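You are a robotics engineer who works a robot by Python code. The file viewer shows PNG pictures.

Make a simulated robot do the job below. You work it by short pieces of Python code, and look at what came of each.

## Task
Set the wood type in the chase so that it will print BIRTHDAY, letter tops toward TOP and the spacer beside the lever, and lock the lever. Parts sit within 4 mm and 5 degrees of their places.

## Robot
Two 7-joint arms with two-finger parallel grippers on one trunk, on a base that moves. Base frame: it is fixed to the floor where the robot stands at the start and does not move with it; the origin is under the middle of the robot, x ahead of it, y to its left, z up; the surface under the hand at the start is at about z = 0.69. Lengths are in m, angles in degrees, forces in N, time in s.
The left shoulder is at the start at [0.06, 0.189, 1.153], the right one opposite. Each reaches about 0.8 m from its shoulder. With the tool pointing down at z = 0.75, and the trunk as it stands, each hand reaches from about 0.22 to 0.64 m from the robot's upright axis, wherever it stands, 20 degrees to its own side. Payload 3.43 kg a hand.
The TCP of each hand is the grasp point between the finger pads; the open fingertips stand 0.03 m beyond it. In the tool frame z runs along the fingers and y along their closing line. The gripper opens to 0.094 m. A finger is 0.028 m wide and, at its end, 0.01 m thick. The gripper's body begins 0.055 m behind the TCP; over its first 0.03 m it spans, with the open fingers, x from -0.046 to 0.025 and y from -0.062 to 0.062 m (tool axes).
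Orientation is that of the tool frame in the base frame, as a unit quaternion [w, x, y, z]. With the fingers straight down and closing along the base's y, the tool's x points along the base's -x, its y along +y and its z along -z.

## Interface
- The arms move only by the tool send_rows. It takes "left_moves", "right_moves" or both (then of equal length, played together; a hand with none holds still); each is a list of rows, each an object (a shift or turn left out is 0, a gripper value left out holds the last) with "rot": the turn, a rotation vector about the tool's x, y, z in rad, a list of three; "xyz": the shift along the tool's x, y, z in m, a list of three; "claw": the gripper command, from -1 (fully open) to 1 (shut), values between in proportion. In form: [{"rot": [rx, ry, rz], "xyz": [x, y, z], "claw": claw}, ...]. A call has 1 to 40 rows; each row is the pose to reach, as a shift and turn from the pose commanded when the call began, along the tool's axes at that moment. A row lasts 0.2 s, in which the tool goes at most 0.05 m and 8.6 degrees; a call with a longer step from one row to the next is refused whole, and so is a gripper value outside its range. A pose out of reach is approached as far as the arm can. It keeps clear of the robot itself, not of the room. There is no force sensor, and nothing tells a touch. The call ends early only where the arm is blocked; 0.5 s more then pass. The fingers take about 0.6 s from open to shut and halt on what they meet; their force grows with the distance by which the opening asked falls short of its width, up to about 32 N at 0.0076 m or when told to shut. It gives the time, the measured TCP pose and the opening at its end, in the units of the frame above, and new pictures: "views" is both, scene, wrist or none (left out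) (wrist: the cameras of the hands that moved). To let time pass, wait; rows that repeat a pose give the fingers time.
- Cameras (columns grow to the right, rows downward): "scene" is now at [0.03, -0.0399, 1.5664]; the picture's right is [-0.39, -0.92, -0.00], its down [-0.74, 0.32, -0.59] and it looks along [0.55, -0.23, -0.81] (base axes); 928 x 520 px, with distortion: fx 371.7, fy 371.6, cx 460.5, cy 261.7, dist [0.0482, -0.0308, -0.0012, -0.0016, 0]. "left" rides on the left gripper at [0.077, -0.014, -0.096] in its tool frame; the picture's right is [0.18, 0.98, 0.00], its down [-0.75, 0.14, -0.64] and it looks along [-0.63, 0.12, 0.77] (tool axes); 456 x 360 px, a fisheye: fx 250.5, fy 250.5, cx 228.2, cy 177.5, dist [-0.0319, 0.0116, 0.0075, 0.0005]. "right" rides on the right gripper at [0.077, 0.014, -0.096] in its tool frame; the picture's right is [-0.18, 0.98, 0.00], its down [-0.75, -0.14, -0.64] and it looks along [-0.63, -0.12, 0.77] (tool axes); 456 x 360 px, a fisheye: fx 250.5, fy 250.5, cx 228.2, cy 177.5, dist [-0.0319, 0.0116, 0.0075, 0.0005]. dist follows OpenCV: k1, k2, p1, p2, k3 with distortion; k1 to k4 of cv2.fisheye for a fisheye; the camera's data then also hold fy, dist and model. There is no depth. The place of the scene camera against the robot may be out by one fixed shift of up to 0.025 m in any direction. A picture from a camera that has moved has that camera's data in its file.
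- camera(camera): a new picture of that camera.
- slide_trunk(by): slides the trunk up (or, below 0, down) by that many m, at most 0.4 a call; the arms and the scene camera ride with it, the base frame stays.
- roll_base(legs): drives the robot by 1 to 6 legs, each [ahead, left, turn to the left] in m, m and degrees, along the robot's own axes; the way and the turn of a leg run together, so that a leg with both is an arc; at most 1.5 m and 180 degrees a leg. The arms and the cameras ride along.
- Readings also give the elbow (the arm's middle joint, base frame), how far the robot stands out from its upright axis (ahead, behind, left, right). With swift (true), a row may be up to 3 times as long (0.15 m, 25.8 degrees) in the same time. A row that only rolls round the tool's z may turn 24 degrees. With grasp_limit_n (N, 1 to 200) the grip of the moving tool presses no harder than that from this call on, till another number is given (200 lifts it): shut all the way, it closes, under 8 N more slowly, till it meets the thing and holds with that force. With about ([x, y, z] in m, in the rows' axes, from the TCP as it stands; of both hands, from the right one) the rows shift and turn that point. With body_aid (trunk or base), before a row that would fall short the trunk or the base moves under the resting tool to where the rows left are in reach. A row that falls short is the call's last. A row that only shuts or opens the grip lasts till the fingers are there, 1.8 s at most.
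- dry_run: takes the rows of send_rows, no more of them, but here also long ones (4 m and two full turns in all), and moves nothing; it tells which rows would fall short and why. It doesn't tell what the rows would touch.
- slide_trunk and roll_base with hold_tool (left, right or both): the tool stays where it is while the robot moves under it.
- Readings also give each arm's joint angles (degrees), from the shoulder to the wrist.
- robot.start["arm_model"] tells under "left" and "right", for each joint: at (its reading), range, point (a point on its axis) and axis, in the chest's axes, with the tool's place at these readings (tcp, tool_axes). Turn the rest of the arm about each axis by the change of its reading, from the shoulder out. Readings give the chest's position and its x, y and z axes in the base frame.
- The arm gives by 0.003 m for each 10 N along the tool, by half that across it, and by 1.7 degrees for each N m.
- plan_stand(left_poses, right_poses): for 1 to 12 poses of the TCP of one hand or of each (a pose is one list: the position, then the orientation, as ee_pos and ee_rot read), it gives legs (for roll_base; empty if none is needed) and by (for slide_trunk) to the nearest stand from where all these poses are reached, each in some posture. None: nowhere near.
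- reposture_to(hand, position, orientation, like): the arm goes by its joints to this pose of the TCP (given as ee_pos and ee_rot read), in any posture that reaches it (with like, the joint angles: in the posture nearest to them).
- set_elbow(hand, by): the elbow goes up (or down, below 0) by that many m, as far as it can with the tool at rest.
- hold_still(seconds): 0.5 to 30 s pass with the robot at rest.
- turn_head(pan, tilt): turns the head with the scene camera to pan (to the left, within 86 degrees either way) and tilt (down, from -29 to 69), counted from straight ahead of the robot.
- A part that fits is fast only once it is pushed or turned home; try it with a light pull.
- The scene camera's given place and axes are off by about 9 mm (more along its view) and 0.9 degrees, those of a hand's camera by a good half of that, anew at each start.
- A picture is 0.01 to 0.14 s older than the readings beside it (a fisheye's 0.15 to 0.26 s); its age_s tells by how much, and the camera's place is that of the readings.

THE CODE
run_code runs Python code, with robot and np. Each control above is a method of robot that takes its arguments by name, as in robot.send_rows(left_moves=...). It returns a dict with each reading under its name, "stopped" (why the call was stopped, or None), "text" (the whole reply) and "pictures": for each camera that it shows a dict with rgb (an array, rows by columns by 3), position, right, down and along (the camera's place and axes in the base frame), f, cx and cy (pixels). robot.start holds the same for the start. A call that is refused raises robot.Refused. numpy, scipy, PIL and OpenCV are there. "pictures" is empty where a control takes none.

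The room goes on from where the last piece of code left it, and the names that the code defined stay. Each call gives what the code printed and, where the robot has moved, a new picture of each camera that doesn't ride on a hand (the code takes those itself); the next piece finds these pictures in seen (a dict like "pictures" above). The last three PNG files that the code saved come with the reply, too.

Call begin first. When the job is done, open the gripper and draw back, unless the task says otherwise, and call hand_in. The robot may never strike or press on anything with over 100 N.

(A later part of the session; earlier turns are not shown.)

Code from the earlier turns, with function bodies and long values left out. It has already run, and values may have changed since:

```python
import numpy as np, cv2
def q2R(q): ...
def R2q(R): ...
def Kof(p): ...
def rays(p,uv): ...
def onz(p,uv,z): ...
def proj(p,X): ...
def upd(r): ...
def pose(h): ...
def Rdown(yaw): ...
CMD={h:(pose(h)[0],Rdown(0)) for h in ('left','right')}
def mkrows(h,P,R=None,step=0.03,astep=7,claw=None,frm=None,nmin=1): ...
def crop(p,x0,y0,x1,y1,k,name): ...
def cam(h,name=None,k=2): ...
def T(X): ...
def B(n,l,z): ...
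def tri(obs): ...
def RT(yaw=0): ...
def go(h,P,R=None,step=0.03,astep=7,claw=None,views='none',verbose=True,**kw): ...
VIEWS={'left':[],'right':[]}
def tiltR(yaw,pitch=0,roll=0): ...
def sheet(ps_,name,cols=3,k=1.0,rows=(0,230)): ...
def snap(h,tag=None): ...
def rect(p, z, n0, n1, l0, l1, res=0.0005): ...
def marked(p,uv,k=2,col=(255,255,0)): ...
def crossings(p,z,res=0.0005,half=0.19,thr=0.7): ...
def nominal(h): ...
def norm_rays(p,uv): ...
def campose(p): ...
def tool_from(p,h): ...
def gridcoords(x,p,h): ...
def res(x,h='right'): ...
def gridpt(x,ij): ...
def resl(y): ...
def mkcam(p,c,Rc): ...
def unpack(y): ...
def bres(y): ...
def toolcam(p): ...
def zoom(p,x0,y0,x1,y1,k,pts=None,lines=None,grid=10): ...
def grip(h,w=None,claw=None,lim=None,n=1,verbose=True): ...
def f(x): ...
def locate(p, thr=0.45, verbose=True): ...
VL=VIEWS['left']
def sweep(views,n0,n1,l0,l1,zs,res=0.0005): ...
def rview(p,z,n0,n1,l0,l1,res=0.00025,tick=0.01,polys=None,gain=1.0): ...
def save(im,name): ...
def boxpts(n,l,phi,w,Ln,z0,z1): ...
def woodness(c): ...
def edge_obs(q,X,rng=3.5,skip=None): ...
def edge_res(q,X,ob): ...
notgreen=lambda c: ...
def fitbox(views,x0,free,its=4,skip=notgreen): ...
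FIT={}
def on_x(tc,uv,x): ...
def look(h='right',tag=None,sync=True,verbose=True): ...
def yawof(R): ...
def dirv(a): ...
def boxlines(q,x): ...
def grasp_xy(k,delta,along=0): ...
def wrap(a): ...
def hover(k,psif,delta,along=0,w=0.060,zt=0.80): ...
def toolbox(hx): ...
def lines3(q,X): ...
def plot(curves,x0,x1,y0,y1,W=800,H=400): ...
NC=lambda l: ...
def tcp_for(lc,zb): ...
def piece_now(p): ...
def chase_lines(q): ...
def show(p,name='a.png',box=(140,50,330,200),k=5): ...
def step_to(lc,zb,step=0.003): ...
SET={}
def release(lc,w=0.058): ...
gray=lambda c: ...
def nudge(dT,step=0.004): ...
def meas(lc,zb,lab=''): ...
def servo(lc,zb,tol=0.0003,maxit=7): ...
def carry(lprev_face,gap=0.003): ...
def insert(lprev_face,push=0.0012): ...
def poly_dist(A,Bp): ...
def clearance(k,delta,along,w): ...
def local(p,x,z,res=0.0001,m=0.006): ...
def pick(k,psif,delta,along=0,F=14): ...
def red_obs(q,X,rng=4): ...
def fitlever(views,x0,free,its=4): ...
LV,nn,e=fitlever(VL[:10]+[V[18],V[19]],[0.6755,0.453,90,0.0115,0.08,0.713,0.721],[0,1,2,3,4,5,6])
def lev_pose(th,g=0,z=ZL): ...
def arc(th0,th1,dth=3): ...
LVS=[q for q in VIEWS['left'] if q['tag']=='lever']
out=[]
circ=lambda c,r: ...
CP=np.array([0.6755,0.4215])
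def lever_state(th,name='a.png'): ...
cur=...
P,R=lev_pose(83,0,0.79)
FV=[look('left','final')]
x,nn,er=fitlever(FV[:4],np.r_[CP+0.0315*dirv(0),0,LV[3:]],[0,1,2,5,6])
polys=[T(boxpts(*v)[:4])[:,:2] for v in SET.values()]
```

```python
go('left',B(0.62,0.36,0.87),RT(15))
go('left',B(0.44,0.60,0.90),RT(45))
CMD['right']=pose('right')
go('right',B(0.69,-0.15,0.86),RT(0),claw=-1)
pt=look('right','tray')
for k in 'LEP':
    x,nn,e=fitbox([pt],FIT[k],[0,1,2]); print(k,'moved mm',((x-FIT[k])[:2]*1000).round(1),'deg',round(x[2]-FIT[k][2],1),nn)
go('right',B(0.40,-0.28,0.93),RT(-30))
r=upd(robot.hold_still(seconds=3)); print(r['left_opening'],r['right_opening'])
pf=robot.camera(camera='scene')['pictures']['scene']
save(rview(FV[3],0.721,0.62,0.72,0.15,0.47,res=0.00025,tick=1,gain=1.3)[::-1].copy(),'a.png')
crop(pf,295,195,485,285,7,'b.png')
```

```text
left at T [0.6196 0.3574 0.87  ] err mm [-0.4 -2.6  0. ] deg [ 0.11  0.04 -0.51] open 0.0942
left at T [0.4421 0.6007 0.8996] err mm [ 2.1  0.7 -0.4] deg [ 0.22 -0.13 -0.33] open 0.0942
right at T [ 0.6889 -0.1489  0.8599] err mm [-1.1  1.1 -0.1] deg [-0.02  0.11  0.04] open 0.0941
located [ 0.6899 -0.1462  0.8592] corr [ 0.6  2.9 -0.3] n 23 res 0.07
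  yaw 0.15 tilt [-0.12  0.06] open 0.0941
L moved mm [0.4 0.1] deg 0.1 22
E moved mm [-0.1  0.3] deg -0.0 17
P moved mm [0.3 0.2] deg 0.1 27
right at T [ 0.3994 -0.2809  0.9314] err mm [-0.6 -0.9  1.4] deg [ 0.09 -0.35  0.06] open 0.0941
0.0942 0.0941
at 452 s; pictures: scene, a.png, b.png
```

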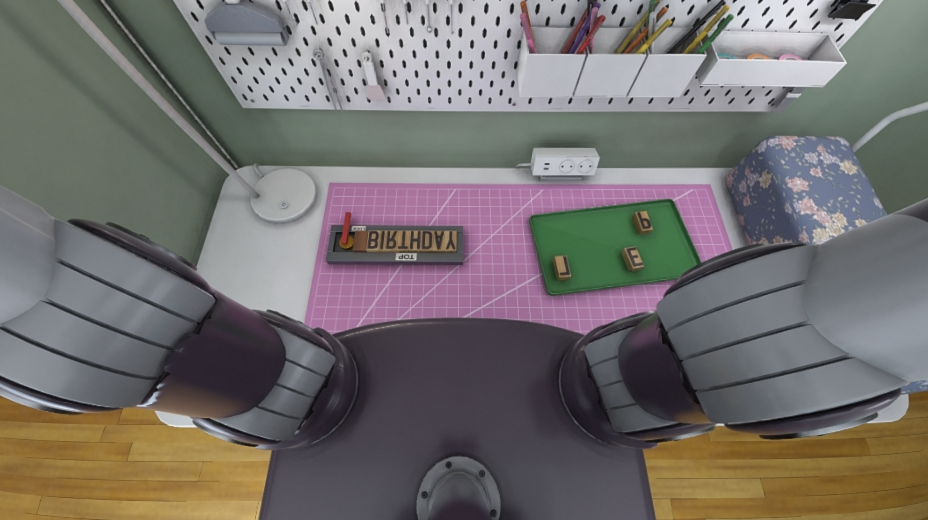

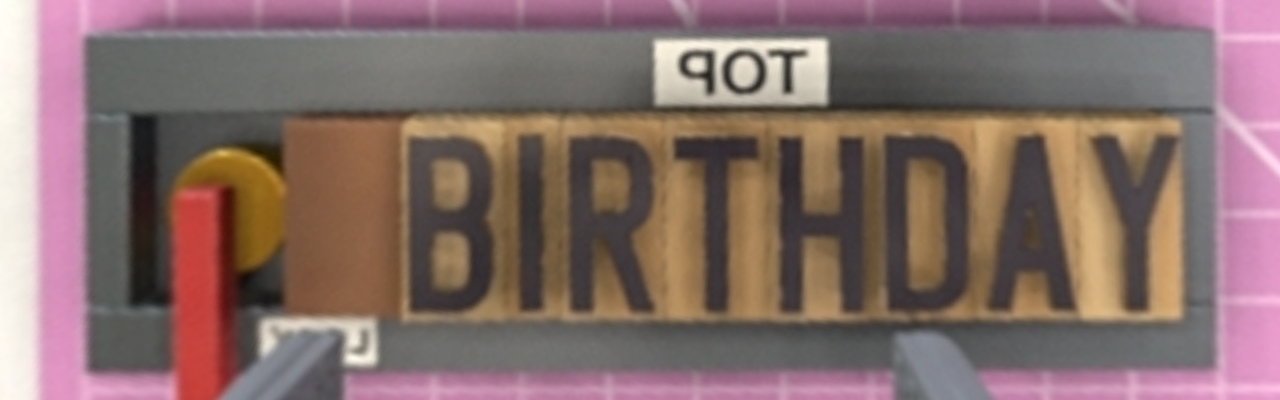

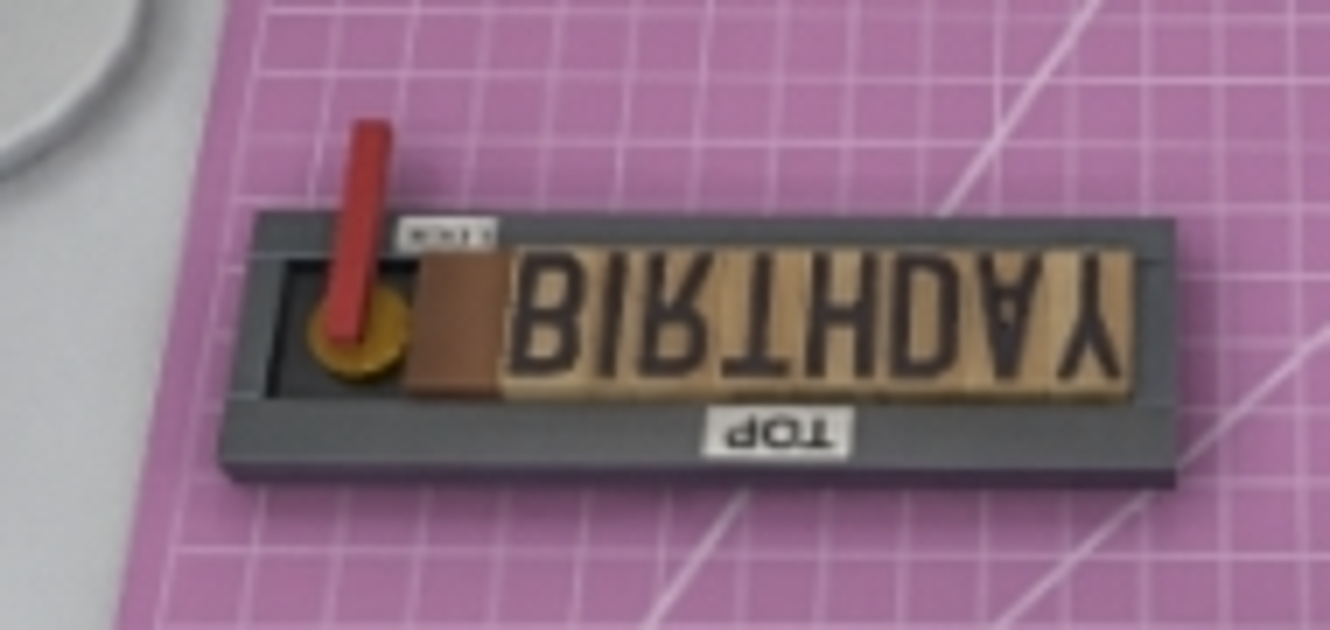

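Request:
hand_in()

```text
Handed in.
```

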